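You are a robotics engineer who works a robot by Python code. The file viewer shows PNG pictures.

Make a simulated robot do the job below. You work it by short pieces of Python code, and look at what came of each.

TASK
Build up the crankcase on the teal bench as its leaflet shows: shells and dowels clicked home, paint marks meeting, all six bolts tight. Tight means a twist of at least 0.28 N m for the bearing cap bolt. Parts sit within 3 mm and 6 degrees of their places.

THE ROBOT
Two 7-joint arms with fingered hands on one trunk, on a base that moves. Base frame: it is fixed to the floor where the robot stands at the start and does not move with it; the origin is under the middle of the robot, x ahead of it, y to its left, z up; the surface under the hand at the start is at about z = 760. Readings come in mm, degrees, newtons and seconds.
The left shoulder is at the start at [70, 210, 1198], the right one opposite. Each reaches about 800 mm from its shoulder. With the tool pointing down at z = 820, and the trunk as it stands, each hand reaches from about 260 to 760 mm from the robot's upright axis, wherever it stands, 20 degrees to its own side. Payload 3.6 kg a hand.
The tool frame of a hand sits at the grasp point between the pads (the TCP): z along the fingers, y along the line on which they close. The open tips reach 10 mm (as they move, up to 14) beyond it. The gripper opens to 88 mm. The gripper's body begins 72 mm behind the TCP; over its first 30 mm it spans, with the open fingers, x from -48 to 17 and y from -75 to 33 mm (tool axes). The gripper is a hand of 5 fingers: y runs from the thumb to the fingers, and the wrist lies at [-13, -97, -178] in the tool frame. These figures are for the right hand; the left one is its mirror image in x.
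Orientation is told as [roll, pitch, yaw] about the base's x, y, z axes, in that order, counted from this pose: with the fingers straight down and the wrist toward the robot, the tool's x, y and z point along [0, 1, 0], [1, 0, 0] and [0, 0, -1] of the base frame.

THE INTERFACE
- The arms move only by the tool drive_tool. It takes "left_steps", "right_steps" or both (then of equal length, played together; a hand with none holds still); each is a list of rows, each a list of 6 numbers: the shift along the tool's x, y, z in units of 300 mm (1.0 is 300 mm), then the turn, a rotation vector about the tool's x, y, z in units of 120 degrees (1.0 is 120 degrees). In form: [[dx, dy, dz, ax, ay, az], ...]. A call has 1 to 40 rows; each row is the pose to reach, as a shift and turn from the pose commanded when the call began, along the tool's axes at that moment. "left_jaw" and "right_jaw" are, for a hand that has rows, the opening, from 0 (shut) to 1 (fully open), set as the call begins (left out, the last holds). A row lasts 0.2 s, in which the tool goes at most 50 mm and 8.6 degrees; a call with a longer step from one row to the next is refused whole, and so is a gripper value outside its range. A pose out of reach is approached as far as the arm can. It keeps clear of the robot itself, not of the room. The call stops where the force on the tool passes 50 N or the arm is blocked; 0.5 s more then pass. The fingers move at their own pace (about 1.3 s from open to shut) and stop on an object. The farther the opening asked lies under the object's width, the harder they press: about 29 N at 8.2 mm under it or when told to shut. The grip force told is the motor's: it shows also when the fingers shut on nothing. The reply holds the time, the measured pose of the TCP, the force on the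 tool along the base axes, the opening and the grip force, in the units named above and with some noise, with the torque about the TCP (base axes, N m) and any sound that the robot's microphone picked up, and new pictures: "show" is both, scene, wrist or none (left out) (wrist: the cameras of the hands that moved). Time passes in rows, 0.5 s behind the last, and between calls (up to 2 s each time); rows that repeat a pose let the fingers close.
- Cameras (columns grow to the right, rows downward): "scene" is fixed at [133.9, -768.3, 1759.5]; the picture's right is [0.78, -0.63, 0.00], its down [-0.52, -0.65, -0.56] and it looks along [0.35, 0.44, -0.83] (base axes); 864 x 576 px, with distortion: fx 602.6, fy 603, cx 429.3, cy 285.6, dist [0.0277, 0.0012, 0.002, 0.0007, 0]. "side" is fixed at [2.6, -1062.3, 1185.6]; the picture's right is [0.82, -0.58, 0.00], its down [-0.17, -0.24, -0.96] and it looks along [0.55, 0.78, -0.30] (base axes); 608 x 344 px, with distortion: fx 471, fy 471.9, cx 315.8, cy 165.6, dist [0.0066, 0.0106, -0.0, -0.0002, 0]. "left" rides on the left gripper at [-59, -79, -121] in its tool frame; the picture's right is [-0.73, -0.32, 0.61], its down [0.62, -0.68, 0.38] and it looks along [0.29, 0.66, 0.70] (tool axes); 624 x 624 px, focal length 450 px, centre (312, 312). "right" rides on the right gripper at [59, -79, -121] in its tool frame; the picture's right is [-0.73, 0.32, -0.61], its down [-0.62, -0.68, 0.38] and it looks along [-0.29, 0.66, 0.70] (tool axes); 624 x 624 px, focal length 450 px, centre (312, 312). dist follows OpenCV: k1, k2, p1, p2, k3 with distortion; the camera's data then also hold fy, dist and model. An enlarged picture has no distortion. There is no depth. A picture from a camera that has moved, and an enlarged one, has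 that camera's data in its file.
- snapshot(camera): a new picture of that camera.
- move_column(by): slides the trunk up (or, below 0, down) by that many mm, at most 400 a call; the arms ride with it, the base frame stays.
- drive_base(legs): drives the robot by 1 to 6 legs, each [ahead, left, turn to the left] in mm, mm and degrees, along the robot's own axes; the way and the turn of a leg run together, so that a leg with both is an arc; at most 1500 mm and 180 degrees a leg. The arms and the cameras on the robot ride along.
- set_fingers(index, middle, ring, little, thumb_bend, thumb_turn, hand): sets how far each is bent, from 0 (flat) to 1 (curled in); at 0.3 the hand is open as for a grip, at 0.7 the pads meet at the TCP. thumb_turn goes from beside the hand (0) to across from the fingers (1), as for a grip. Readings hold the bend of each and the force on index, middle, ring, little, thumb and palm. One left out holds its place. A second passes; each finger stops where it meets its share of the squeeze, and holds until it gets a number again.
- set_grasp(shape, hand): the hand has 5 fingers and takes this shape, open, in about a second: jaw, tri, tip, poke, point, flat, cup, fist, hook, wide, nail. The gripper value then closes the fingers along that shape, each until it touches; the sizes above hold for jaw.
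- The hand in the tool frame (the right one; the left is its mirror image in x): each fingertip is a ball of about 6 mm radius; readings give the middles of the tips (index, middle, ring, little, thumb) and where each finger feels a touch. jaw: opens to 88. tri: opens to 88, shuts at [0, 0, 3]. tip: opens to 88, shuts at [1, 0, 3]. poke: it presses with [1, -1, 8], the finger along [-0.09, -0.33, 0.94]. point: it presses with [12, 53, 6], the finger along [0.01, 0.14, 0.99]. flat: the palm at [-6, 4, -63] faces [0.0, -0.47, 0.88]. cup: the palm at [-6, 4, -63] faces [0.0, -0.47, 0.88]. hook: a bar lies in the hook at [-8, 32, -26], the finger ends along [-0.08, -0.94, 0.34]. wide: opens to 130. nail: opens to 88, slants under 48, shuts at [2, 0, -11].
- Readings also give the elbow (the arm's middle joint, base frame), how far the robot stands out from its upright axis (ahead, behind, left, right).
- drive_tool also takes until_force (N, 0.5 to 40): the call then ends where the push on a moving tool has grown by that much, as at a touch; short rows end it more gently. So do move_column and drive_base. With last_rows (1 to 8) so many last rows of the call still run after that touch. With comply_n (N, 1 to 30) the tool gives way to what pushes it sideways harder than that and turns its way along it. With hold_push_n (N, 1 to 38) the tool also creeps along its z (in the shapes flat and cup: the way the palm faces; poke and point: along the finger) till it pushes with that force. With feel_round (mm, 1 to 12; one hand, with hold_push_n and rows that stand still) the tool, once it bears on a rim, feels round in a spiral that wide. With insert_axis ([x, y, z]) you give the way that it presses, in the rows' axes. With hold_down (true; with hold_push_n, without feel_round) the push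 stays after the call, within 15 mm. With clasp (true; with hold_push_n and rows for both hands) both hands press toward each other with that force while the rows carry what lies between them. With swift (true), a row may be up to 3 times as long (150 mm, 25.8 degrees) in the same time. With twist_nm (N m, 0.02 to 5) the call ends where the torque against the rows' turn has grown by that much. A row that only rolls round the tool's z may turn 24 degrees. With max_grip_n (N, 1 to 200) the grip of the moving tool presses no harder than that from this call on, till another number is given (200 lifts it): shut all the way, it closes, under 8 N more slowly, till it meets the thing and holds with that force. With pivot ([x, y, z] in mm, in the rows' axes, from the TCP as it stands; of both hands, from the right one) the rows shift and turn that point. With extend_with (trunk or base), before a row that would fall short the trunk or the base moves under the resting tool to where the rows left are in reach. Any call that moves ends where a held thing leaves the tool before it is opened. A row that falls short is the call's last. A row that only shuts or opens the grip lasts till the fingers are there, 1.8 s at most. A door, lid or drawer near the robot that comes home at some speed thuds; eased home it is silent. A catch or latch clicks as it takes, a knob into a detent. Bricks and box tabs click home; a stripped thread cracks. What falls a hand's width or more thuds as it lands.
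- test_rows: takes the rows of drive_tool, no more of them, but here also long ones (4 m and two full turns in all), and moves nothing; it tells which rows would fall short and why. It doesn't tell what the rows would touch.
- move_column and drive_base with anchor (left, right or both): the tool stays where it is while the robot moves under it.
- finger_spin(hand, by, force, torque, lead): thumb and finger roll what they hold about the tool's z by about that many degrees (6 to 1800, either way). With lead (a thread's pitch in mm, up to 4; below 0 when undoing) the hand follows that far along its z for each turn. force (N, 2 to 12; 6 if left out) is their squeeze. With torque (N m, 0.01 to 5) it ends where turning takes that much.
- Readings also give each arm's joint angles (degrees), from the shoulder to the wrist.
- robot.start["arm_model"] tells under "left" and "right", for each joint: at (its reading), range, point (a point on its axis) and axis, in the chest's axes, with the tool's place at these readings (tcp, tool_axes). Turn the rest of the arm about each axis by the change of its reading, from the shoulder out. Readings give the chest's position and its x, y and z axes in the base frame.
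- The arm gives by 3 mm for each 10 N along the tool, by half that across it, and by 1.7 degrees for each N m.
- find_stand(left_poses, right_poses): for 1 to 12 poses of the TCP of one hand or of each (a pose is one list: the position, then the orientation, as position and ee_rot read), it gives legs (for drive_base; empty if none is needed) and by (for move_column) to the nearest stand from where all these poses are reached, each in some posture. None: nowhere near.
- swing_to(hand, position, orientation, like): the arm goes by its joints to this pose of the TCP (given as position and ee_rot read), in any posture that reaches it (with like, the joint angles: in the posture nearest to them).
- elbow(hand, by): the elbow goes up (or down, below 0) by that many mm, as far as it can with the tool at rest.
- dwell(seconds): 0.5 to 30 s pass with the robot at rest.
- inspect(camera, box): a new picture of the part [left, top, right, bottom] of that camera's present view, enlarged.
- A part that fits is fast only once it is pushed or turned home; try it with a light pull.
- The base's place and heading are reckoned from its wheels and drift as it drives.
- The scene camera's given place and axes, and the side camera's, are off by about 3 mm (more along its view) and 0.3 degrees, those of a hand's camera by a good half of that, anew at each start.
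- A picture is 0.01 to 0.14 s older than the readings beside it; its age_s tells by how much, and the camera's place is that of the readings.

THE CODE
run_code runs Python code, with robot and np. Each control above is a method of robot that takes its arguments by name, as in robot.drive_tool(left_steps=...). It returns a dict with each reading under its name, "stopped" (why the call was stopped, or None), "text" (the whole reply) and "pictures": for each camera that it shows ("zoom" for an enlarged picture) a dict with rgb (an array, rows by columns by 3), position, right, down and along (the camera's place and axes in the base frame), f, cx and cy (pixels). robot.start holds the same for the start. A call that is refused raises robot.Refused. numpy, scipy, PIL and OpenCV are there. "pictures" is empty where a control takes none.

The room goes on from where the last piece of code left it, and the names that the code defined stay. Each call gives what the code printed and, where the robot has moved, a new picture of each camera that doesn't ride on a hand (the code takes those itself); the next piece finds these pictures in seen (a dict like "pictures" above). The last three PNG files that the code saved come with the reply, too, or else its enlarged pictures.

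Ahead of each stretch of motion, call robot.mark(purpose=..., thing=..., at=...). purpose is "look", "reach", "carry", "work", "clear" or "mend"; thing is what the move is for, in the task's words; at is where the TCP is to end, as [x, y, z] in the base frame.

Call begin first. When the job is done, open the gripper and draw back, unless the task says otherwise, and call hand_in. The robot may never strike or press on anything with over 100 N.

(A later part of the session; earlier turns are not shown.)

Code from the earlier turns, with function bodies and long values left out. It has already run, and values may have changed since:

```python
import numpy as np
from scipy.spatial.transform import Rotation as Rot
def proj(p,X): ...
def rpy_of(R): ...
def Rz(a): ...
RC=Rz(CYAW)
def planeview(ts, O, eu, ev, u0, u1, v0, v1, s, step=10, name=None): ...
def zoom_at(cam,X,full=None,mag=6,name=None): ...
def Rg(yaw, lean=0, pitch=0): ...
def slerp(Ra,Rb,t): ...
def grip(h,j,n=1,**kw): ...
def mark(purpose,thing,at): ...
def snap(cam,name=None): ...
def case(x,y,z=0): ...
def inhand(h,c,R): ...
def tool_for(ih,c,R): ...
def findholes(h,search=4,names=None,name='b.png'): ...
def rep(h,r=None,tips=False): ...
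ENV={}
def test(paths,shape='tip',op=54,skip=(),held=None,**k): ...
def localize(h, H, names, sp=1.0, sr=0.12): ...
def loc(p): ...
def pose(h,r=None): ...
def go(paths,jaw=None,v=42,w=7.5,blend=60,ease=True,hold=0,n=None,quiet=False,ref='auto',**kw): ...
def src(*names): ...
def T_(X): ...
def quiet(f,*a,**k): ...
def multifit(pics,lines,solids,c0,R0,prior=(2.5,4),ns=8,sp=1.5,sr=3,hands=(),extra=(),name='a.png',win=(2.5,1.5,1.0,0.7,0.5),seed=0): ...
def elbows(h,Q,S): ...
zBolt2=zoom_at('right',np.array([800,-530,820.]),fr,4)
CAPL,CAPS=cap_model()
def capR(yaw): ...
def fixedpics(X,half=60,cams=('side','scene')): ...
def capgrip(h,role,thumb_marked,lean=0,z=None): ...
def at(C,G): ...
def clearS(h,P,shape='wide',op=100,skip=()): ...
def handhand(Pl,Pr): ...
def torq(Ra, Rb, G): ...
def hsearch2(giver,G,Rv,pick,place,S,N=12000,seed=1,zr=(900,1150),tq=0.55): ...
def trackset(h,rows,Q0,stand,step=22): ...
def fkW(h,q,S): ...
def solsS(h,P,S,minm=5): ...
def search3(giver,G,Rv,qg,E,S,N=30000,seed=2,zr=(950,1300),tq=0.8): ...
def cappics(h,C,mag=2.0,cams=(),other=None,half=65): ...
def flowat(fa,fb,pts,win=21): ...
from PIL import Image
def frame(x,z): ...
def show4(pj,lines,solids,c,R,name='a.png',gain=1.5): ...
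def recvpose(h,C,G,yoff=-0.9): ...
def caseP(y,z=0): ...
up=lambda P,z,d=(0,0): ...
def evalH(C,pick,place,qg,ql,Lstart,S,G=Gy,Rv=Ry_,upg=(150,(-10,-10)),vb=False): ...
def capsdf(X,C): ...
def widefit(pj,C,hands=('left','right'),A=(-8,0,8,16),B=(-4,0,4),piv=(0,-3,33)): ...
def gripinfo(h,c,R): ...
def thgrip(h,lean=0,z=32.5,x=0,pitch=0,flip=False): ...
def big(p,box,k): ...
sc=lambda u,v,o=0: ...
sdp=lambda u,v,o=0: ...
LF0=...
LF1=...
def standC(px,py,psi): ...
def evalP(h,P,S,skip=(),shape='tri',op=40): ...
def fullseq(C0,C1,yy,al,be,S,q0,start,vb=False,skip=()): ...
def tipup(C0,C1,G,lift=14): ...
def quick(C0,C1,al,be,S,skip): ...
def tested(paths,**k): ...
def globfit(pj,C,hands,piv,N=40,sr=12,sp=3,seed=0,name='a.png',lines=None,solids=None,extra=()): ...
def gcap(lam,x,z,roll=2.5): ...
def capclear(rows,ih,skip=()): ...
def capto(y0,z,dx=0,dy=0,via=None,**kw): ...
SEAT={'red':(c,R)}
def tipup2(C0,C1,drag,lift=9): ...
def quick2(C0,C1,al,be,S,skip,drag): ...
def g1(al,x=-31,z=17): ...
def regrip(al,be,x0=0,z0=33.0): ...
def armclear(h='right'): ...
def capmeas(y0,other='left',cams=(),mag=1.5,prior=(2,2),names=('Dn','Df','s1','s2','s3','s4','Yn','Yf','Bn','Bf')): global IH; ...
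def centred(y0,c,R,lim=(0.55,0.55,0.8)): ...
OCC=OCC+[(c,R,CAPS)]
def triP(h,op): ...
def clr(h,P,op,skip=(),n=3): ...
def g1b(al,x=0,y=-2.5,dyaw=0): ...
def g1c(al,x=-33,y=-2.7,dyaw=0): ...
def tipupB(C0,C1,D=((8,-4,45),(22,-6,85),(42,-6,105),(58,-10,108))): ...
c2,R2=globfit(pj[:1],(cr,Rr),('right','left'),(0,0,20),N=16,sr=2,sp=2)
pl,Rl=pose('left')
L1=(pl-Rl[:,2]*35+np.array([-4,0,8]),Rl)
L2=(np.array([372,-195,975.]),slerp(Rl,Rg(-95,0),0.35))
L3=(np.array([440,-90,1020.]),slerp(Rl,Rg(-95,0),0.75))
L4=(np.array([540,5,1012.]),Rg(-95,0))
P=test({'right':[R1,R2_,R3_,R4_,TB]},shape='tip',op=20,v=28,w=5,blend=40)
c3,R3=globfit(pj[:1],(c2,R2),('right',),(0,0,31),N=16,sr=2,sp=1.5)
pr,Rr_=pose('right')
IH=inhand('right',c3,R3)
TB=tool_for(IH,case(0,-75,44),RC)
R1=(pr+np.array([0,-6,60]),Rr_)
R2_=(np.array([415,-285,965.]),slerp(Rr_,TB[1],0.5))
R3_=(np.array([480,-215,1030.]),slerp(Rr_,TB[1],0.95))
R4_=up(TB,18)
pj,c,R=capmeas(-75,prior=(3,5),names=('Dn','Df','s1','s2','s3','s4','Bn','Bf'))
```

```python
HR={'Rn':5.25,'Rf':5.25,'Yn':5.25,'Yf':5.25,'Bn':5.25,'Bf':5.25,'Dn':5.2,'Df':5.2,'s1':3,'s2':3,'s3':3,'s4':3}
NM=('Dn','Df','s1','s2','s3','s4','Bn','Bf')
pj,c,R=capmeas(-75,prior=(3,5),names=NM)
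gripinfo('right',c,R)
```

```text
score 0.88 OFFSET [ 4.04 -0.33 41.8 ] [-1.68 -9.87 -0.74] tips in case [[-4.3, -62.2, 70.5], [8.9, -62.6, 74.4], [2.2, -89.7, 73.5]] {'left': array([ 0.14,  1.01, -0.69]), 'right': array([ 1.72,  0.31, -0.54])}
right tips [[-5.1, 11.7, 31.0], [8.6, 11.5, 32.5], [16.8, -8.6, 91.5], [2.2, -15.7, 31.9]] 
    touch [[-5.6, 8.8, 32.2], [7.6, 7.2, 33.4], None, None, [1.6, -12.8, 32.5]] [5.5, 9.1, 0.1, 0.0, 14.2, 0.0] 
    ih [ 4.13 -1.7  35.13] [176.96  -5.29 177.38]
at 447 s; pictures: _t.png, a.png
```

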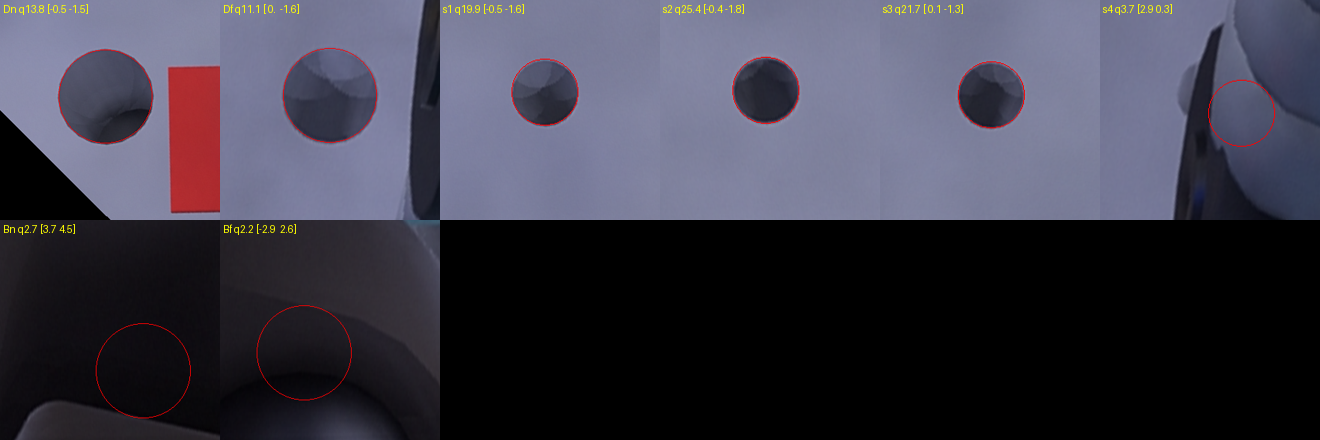

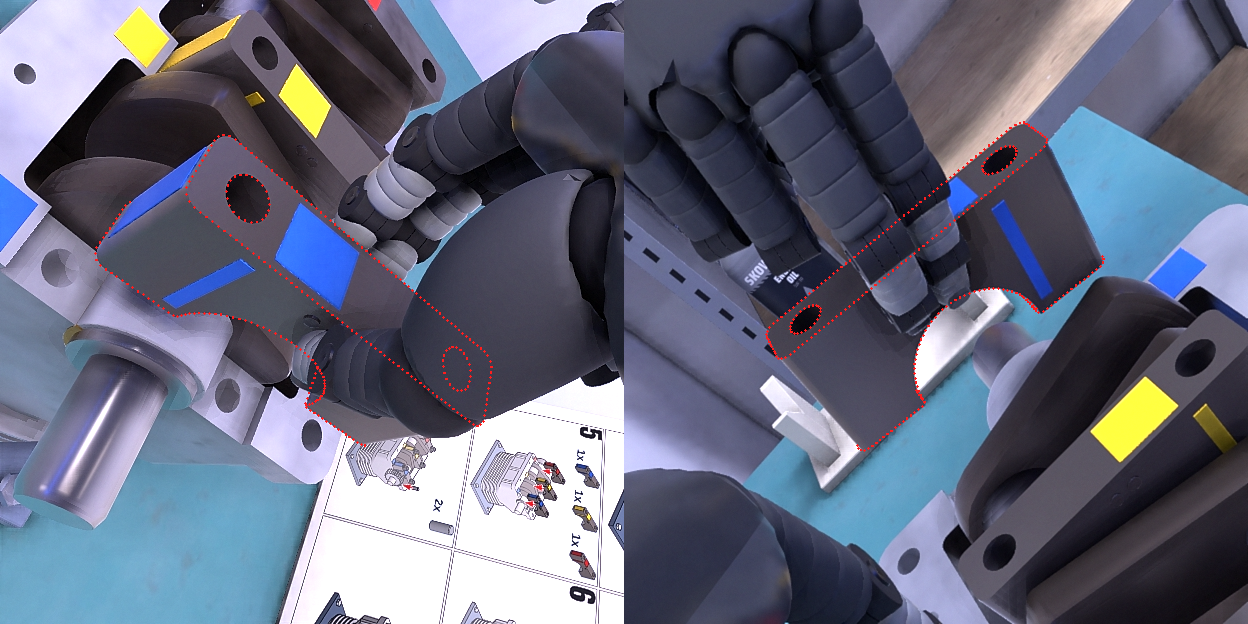

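```python
mark('carry','blue bearing cap',tool_for(IH,case(0,-75,7),RC)[0])
r=capto(-75,26,via=38,v=8,w=2.6,blend=5,until_force=6)
pj,c,R=capmeas(-75,names=NM)
gripinfo('right',c,R)
```

```text
t=449.3 right p=[ 492.71 -168.    988.47] rpy=[-5.23 -2.82 86.44] F=[ 0.   0.5 -4.1] T=[ 0.01 -0.01 -0.02] w=11.3 g=14.2 ff=[6.0, 8.7, 0.1, 0.0, 14.3, 0.0] q=[78.1, 45.6, -70.3, 103.6, 107.0, -69.2, -43.8] cz=1141.5
   err [-0.68  0.56 -0.32] 0.57 meas-cmd [-0.25  1.04 -1.4 ] 0.4 rows 7
score 0.93 OFFSET [ 1.63 -0.06 25.82] [-0.25 -1.11 -1.72] tips in case [[-2.0, -63.0, 55.9], [12.0, -65.0, 56.9], [4.3, -91.1, 56.5]] {'left': array([ 0.21,  1.1 , -0.62]), 'right': array([2.07, 0.47, 0.68])}
right tips [[-5.5, 11.3, 29.5], [8.6, 9.6, 30.3], [18.1, -8.1, 89.8], [1.7, -16.7, 29.9]] 
    touch [[-5.9, 7.6, 31.5], [7.0, 7.7, 31.9], None, None, [0.7, -12.4, 31.3]] [6.0, 8.7, 0.1, 0.0, 14.3, 0.0] 
    ih [ 3.44 -1.26 33.72] [176.97  -4.17 179.24]
at 449 s; pictures: scene, side, _t.png, a.png
```

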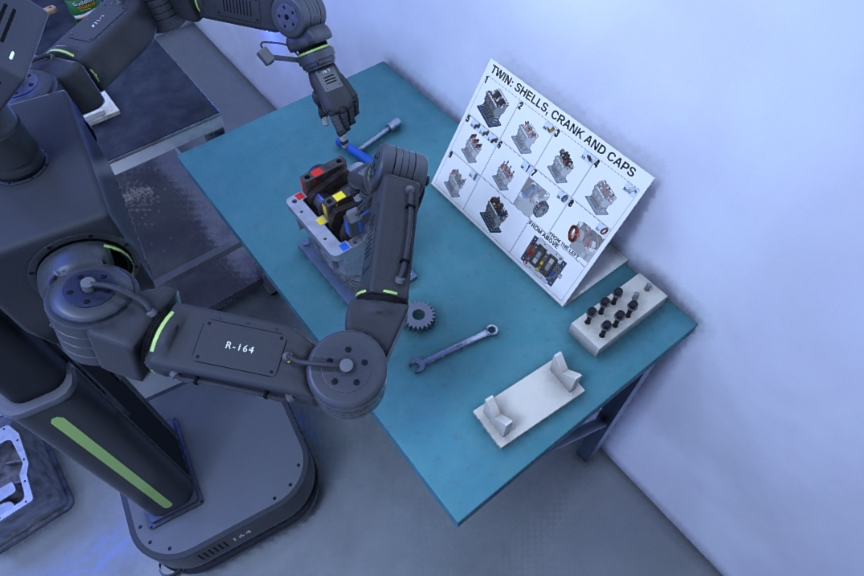

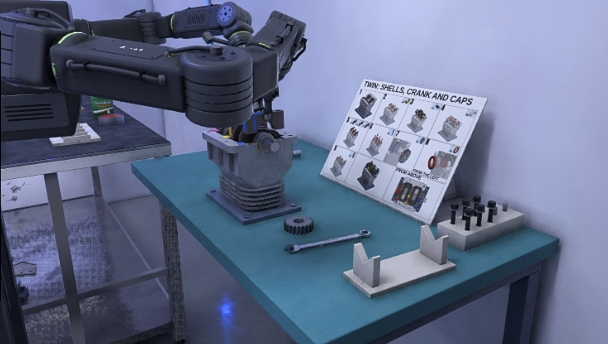

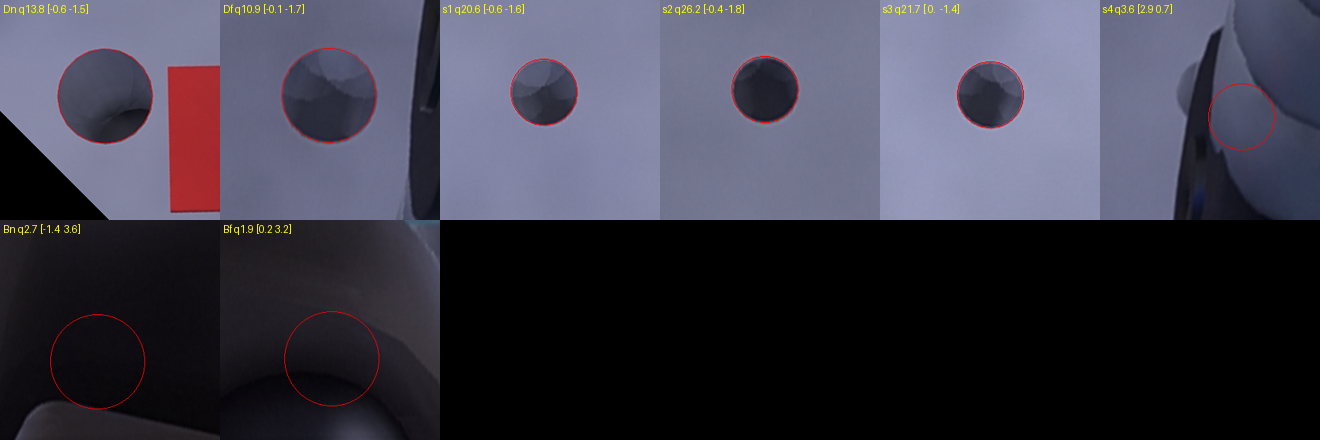

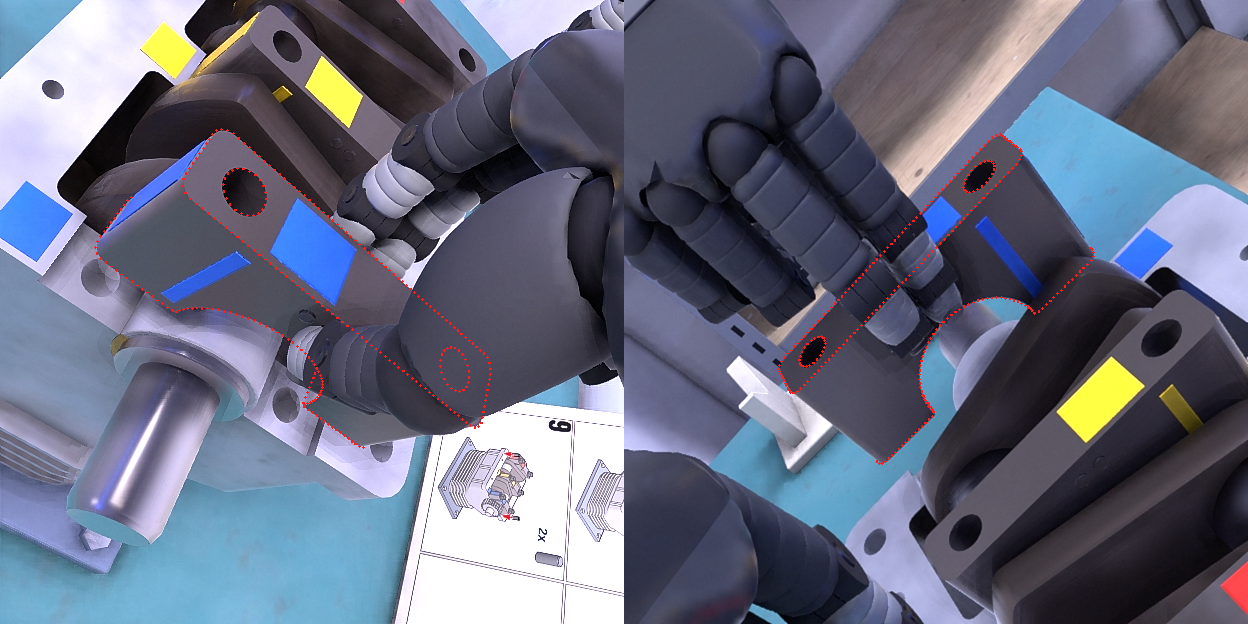

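```python
r=capto(-75,8,via=24,v=5,w=1.5,blend=3,until_force=4)
pj,c,R=capmeas(-75,names=NM)
gripinfo('right',c,R); print(centred(-75,c,R))
```

```text
t=451.7 right p=[ 491.78 -168.93  971.79] rpy=[-4.34 -3.42 88.  ] F=[ 0.   0.2 -3.6] T=[-0.01  0.   -0.01] w=11.8 g=13.6 ff=[6.2, 8.1, 0.0, 0.0, 14.2, 0.0] q=[75.8, 45.3, -70.4, 102.5, 107.5, -69.1, -47.0] cz=1141.4
   err [-2.13 -0.34  1.04] 0.38 meas-cmd [-0.12  0.03 -0.22] 0.5 rows 7
score 0.9 OFFSET [0.36 0.27 8.66] [ 0.72  0.93 -1.91] tips in case [[-4.9, -63.0, 39.1], [12.7, -63.4, 41.2], [3.9, -91.3, 38.9]] {'left': array([ 0.22,  1.01, -0.65]), 'right': array([ 2.26,  0.11, -0.69])}
right tips [[-8.4, 11.8, 30.9], [9.1, 12.0, 33.2], [16.2, -6.9, 91.3], [1.3, -16.3, 31.1]] 
    touch [[-7.9, 8.8, 32.6], [8.1, 7.4, 33.3], None, None, [0.3, -12.6, 32.4]] [6.2, 8.1, 0.0, 0.0, 14.2, 0.0] 
    ih [ 3.22 -1.46 34.84] [ 177.19   -5.23 -178.91]
False
at 452 s; pictures: scene, side, _t.png, a.png
```

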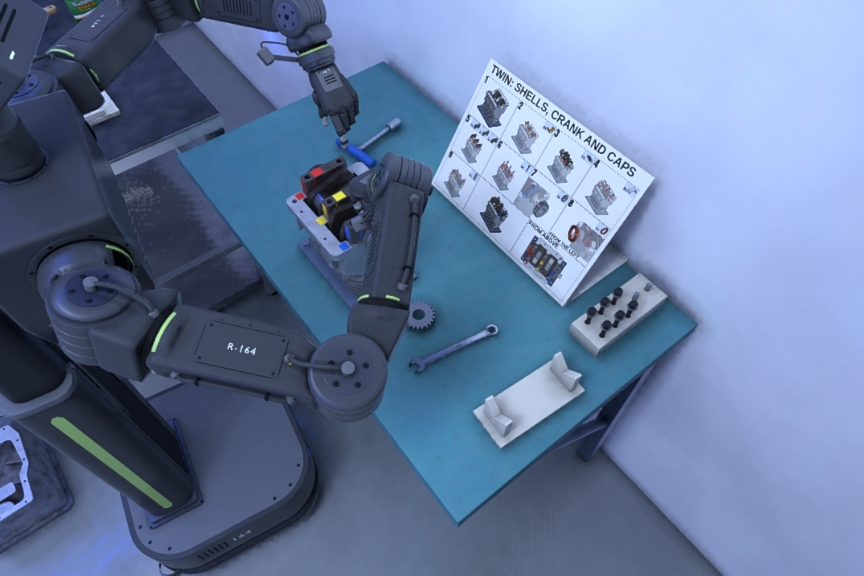

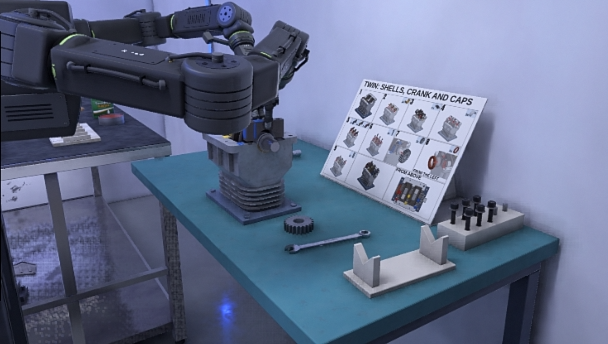

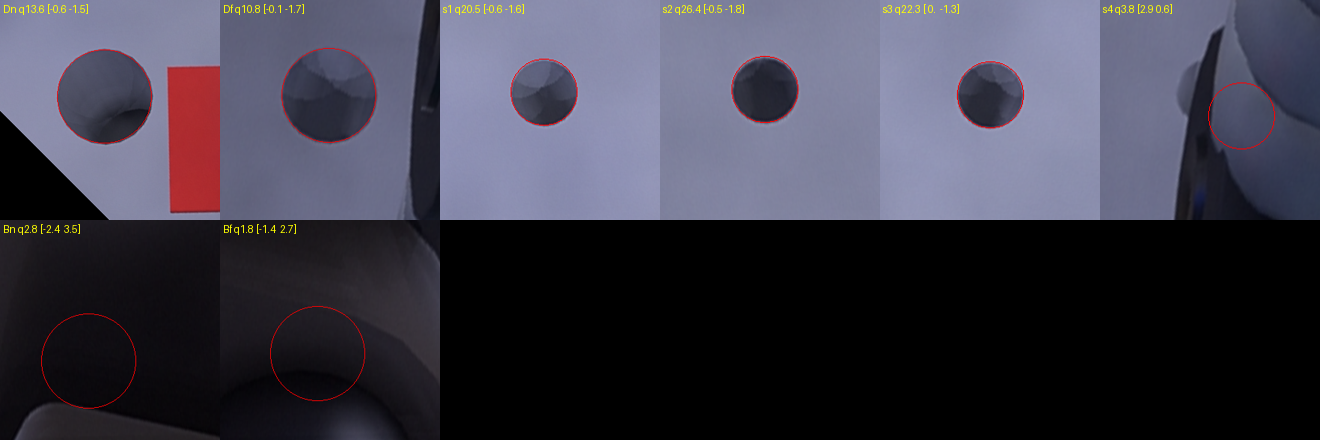

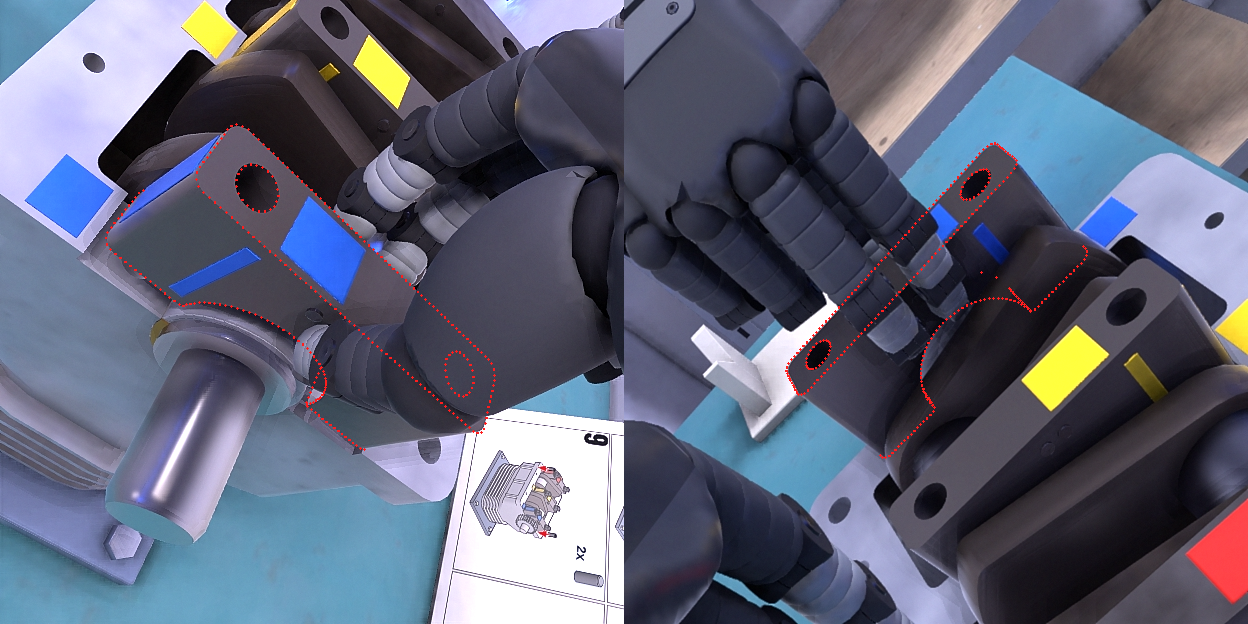

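```python
r=capto(-75,7.8,v=3,w=1.0,until_force=4)
pj,c,R=capmeas(-75,names=NM)
gripinfo('right',c,R); print(centred(-75,c,R))
```

```text
t=453.0 right p=[ 490.47 -169.79  971.51] rpy=[-5.11 -2.84 90.06] F=[ 0.1  0.  -3.6] T=[-0.04 -0.02 -0.01] w=12.4 g=14.0 ff=[5.9, 9.1, 0.1, 0.1, 14.8, 0.1] q=[75.8, 45.2, -70.3, 102.6, 107.6, -70.0, -48.8] cz=1141.4
   err [-2.66 -1.24  1.13] 0.32 meas-cmd [-0.51 -1.1   0.3 ] 0.38 rows 5
score 0.86 OFFSET [-1.6  -1.47  8.71] [-0.08  1.58  4.24] tips in case [[-6.0, -65.6, 39.8], [8.3, -63.9, 40.6], [3.2, -92.1, 38.1]] {'left': array([ 0.29,  1.1 , -0.64]), 'right': array([ 2.41,  0.25, -0.52])}
right tips [[-6.9, 11.0, 31.5], [7.4, 11.7, 32.6], [14.1, -8.2, 91.2], [0.4, -16.1, 29.9]] 
    touch [[-7.1, 8.6, 32.9], [6.1, 8.9, 33.0], None, None, [0.0, -11.8, 31.8]] [5.9, 9.1, 0.1, 0.1, 14.8, 0.1] 
    ih [ 3.89 -1.64 34.34] [177.32  -6.83 177.04]
False
at 453 s; pictures: scene, side, _t.png, a.png
```

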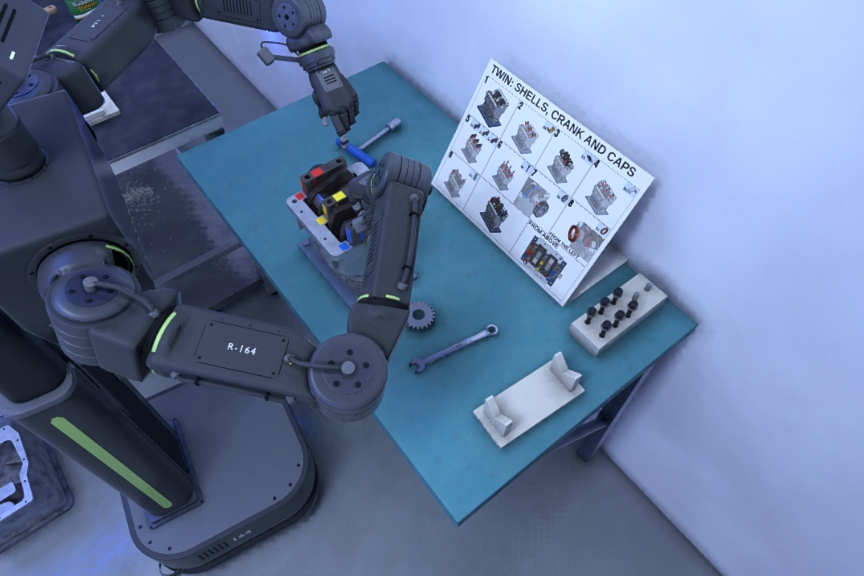

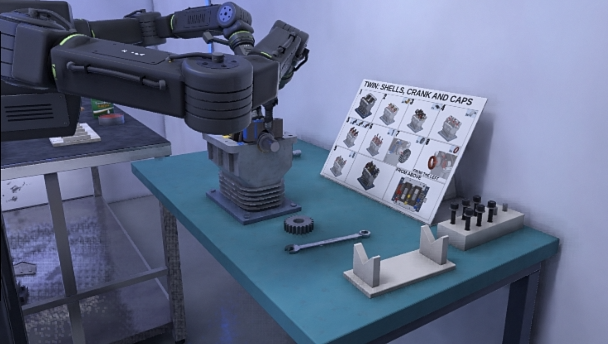

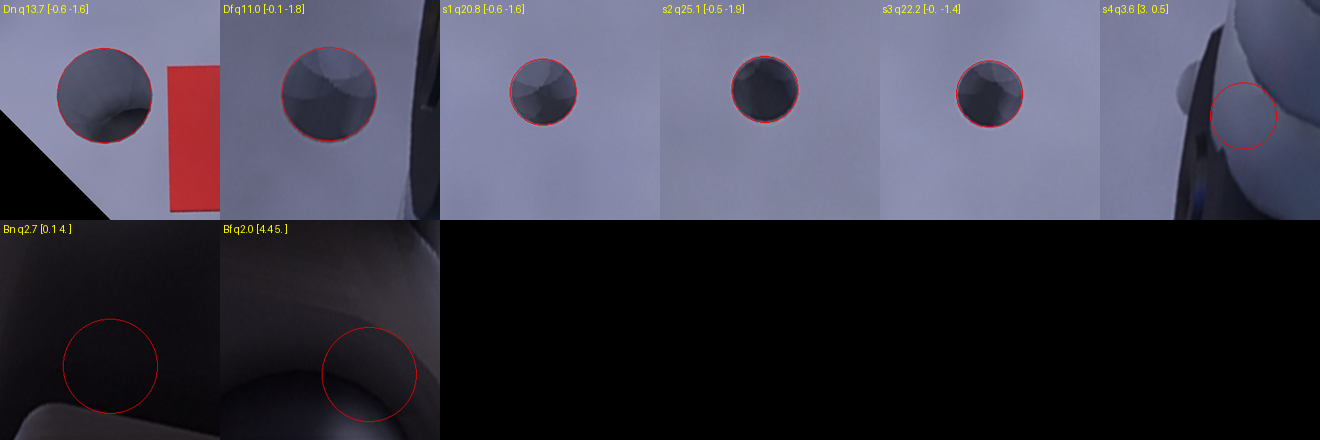

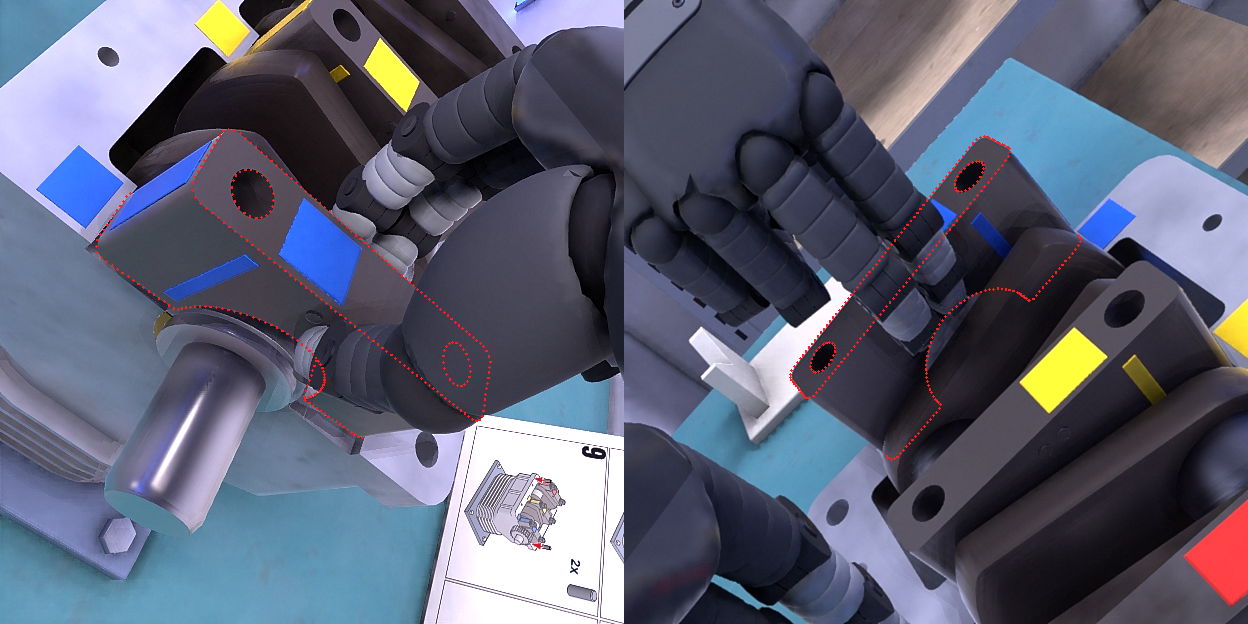

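```python
T=tool_for(IH,case(-0.2,-75.4,8.0),RC@Rz(0.7))
r=go({'right':[T]},ref='meas',v=2,w=0.8,until_force=4)
pj,c,R=capmeas(-75,names=NM)
gripinfo('right',c,R); print(centred(-75,c,R))
```

```text
t=454.6 right p=[ 490.27 -169.47  969.8 ] rpy=[-6.14 -2.79 86.81] F=[ 0.8 -0.4 -4.2] T=[-0.02  0.    0.03] w=13.5 g=13.8 ff=[6.0, 8.7, 0.0, 0.0, 14.8, 0.0] q=[75.5, 46.3, -70.5, 105.0, 104.8, -67.3, -44.9] cz=1141.4
   err [-2.68 -0.47 -0.55] 0.76 meas-cmd [-1.19 -1.6  -0.76] 0.29 rows 7
score 0.88 OFFSET [-0.22  0.09  7.3 ] [ 0.05  0.13 -2.06] tips in case [[-5.4, -62.2, 38.8], [11.0, -65.1, 39.3], [2.5, -89.9, 37.2]] {'left': array([ 0.24,  1.09, -0.65]), 'right': array([1.46, 1.25, 0.04])}
right tips [[-7.1, 11.2, 31.4], [9.4, 9.0, 32.0], [15.2, -8.7, 90.8], [1.8, -16.2, 29.9]] 
    touch [[-6.0, 8.2, 32.1], [9.0, 6.8, 33.2], None, None, [1.4, -13.9, 31.3]] [6.0, 8.7, 0.0, 0.0, 14.8, 0.0] 
    ih [ 3.89  0.02 34.12] [177.27  -6.31 180.  ]
False
at 455 s; pictures: scene, side, _t.png, a.png
```

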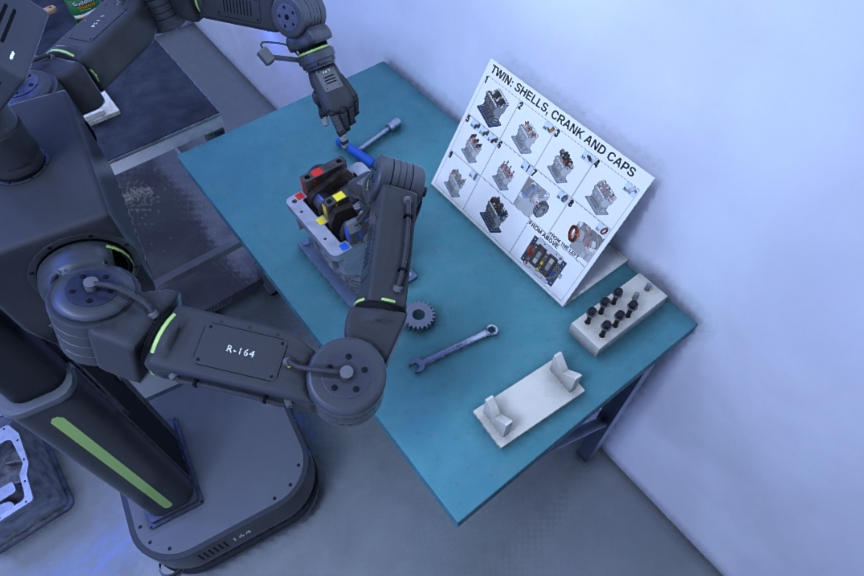

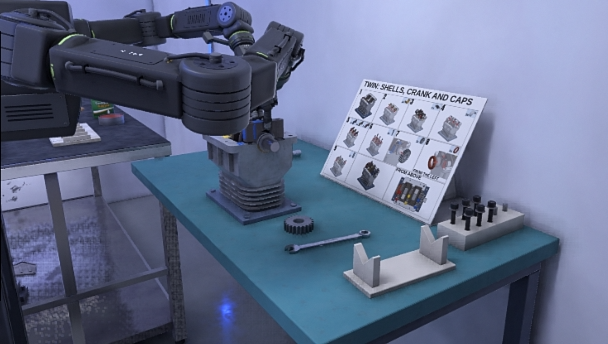

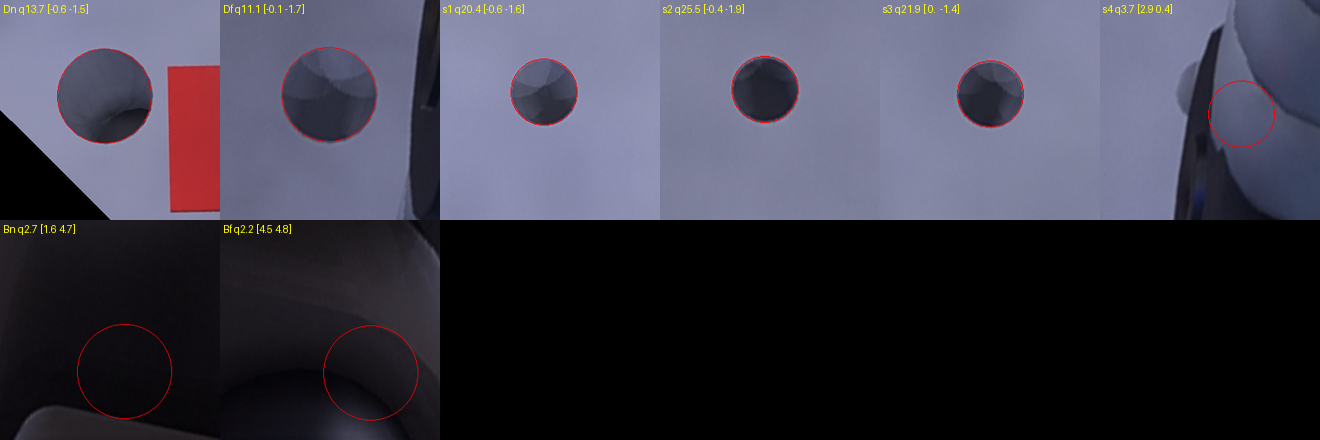

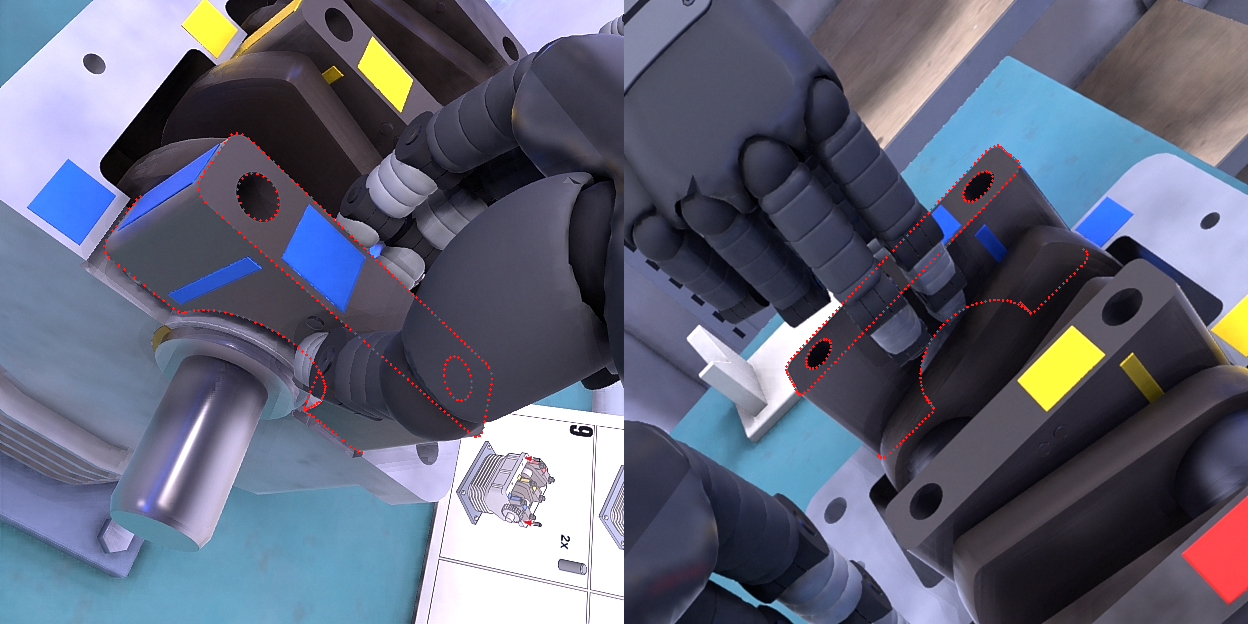

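```python
r=grip('right',30/88)
import copy
pj=[loc(zoom_at('right',case(0,-75,20),snap('right'),1.5)),loc(zoom_at('left',case(0,-75,20),snap('left'),2.1))]
for hh in ('right','left'):
    H=quiet(findholes,hh,search=5,names=('Dn','Df','s1','s2','s3','s4'),name='_t.png'); ok=[k for k in H if H[k][2]>9.5]
    if len(ok)>=2: localize(hh,H,ok,sp=1.5,sr=0.15)
pj=[loc(zoom_at('right',case(0,-75,20),snap('right'),1.5)),loc(zoom_at('left',case(0,-75,20),snap('left'),2.1))]
c,R=multifit(pj,CAPL,CAPS,case(0,-75,0),RC,hands=('right',),name='a.png',ns=5,prior=(2,2),sr=1.0,sp=0.8,extra=OCC,win=(2,1.3,0.9,0.6,0.5))
print((c-case(0,-75,0))@RC,Rot.from_matrix(RC.T@R).as_euler('xyz',degrees=True))
```

```text
t=456.3 right p=[ 490.73 -168.91  970.6 ] rpy=[-6.29 -2.8  86.81] F=[ 0.5 -0.2 -0.1] T=[0.01 0.01 0.03] w=31.0 g=0.1 ff=[0.0, 0.0, 0.0, 0.0, 0.1, 0.1] q=[75.5, 46.4, -70.4, 105.0, 104.9, -67.3, -45.0] cz=1141.5
  tips [[6.9, 20.4, 3.1], [-7.1, 20.4, 3.3], [-21.0, -6.5, -48.1], [-30.1, -6.6, -52.7], [-1.3, -22.1, 1.7]] bend [0.57, 0.56, 0.96, 0.97, 0.55, 1.0]
   >> heard: snap
localize right [ 1.51  1.17  0.13 -0.01 -0.01 -0.08] res [0.02 0.03 0.04]
localize left [ 0.23  1.12 -0.63 -0.03 -0.05 -0.02] res [0.03 0.06 0.03 0.03 0.06]
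scores [np.float64(0.93), np.float64(0.93), np.float64(0.93), np.float64(0.93), np.float64(0.79)]
   0.932 [ 490.77 -169.15  928.29] [ 0.14 -0.02 -0.61]
   0.931 [ 490.77 -169.15  928.29] [ 0.15 -0.02 -0.61]
   0.931 [ 490.77 -169.15  928.29] [ 0.15 -0.02 -0.61]
edgefit [ 490.77 -169.16  928.29] [ 0.14 -0.02 -0.61] d [ 0.   -0.   -0.   -0.    0.   -0.01] n [165, 142] med 0.05
[-0.09 -0.63  0.08] [ 0.14 -0.02  0.55]
at 456 s; pictures: scene, side, _t.png, a.png
```

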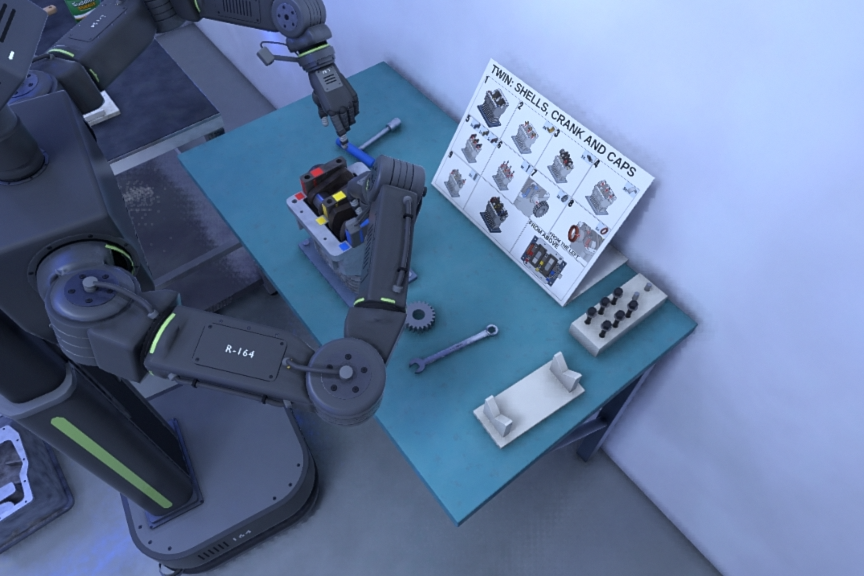

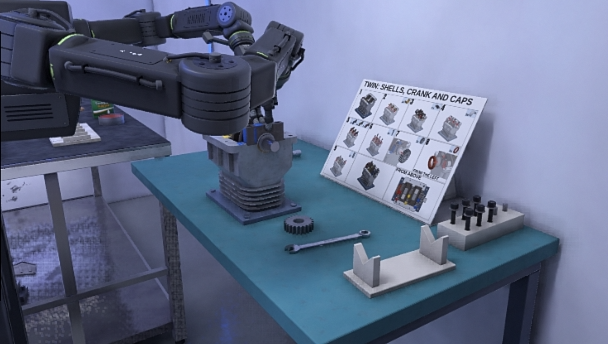

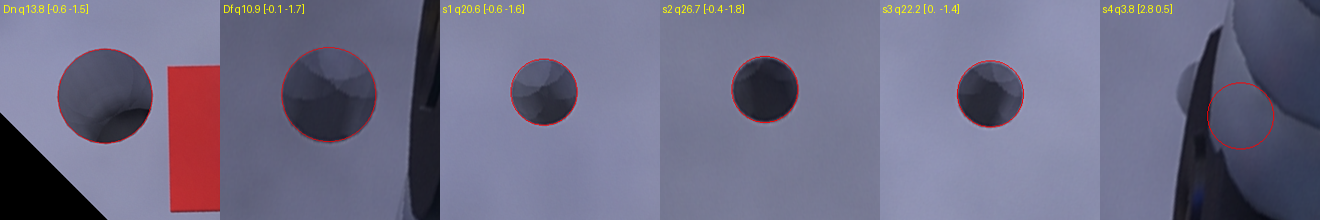

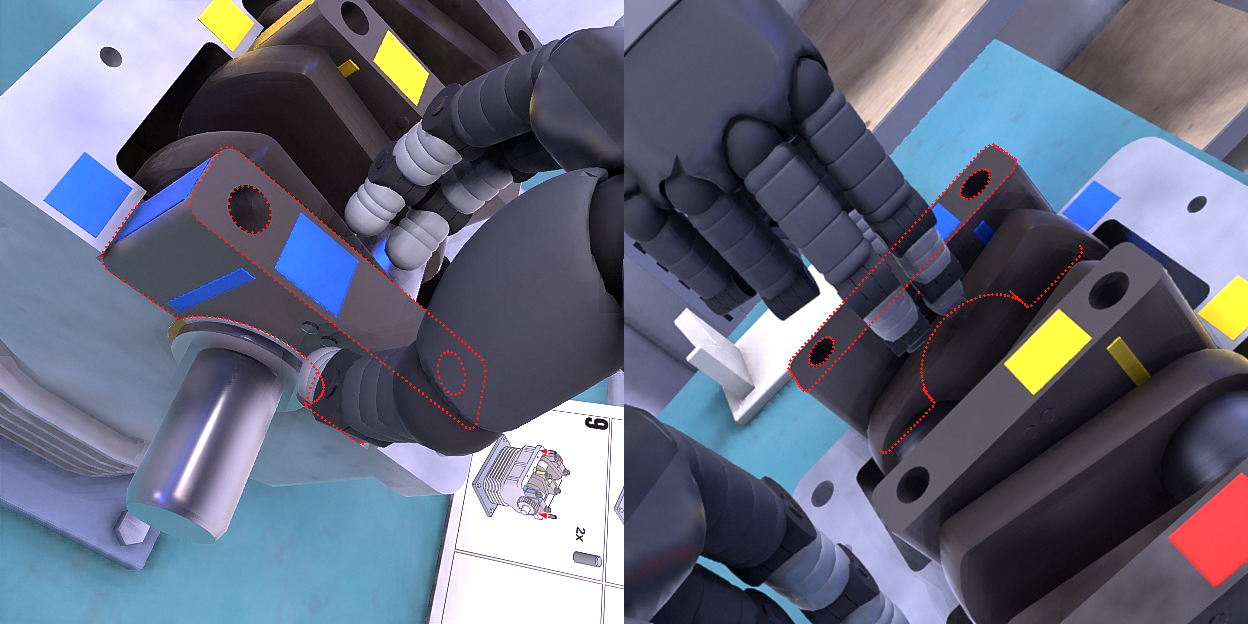

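```python
print(SEAT.keys() if hasattr(SEAT,'keys') else SEAT)
SEAT['B']=(c,R) 
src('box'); print(ENV['capY'])
ENV['capB']=(case(0,-75,20.15),)+tuple(ENV['capY'][1:])
print(LF1, LF0)
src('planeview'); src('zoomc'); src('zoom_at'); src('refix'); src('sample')
import glob,os
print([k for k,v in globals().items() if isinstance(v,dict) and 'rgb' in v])
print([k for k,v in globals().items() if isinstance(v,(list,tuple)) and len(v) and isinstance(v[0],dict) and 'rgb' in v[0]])
```

```text
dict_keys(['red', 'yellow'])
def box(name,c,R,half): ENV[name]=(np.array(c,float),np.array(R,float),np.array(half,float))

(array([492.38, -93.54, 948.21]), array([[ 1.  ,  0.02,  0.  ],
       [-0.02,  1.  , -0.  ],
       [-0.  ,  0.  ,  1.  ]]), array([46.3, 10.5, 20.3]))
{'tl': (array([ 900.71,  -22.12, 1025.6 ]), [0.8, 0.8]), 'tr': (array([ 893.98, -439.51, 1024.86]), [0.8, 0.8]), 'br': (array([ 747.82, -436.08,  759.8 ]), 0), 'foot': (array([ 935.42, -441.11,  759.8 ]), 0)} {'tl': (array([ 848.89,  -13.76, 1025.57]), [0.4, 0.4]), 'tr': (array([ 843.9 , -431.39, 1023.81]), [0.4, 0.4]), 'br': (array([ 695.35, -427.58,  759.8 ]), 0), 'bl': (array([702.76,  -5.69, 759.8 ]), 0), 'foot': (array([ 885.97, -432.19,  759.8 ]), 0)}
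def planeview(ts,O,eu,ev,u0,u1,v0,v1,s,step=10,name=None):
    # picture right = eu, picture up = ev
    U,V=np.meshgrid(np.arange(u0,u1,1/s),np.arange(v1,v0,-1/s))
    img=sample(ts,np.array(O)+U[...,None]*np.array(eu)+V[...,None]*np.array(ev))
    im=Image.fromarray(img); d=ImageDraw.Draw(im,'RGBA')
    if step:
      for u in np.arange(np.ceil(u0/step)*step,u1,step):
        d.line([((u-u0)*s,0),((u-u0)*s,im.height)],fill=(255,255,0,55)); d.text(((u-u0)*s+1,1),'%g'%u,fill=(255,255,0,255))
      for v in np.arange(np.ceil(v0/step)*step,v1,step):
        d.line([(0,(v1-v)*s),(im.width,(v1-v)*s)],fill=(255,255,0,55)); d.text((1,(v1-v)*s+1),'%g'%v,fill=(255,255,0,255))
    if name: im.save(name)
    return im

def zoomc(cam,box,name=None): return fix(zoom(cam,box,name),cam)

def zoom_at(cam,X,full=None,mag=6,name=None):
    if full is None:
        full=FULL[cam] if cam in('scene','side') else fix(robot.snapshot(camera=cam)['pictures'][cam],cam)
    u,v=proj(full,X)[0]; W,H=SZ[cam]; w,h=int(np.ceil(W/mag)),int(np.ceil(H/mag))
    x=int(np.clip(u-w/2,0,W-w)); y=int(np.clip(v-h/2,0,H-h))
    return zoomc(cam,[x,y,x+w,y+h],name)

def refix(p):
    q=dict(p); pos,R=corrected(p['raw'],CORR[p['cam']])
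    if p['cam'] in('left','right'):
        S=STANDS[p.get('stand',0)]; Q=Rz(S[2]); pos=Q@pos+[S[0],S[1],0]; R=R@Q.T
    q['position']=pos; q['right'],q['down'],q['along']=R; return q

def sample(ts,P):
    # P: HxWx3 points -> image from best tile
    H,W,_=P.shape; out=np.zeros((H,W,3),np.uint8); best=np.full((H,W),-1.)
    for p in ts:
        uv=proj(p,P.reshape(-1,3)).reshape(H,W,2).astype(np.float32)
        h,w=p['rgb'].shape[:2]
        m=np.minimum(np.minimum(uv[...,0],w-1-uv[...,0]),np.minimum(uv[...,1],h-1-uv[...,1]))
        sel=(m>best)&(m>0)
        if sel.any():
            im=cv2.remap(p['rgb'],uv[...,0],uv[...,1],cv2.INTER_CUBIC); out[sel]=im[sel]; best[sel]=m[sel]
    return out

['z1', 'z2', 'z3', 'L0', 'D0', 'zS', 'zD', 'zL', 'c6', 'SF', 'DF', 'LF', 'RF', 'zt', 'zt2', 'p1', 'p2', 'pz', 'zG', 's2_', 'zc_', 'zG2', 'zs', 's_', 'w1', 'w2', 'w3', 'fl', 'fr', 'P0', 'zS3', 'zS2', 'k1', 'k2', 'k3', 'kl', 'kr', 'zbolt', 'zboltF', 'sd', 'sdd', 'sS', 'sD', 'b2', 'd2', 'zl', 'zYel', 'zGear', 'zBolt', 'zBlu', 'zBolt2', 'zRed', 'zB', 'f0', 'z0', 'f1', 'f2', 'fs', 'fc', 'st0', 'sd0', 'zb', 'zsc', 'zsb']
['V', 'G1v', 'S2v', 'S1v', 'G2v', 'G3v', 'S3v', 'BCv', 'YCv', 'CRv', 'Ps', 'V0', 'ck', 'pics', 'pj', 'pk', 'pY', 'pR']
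at 456 s; pictures: none, as the robot has not moved
```

```python
tl=LF1['tl'][0]; tr=LF1['tr'][0]; br=LF1['br'][0]
eu=(tr-tl)/np.linalg.norm(tr-tl); ev=(tr-br); ev=ev-eu*(ev@eu); Hh=np.linalg.norm(ev); ev/=Hh; print(Hh,np.linalg.norm(tr-tl))
fr_=snap('right')
ts=[]
for u in (55,155,260,365):
    for v in (-160,-250):
        X=tl+eu*u+ev*v
        ts.append(zoom_at('scene',X,None,6))
planeview(ts,tl,eu,ev,0,418,-305,-110,3.6,step=0,name='a.png')
ts2=[]
for u in (55,155,260,365):
    for v in (-70,-160,-250):
        X=tl+eu*u+ev*v; uv=proj(fr_,X)[0]
        if 0<uv[0]<624 and 0<uv[1]<624: ts2.append(zoom_at('right',X,fr_,3.5))
planeview(ts2+[fr_],tl,eu,ev,0,418,-305,-10,3.2,step=0,name='b.png')
Image.fromarray(zBolt2['rgb']).save('c.png')
```

```text
302.7058923728276 417.43985388670797
at 456 s; pictures: a.png, b.png, c.png
```

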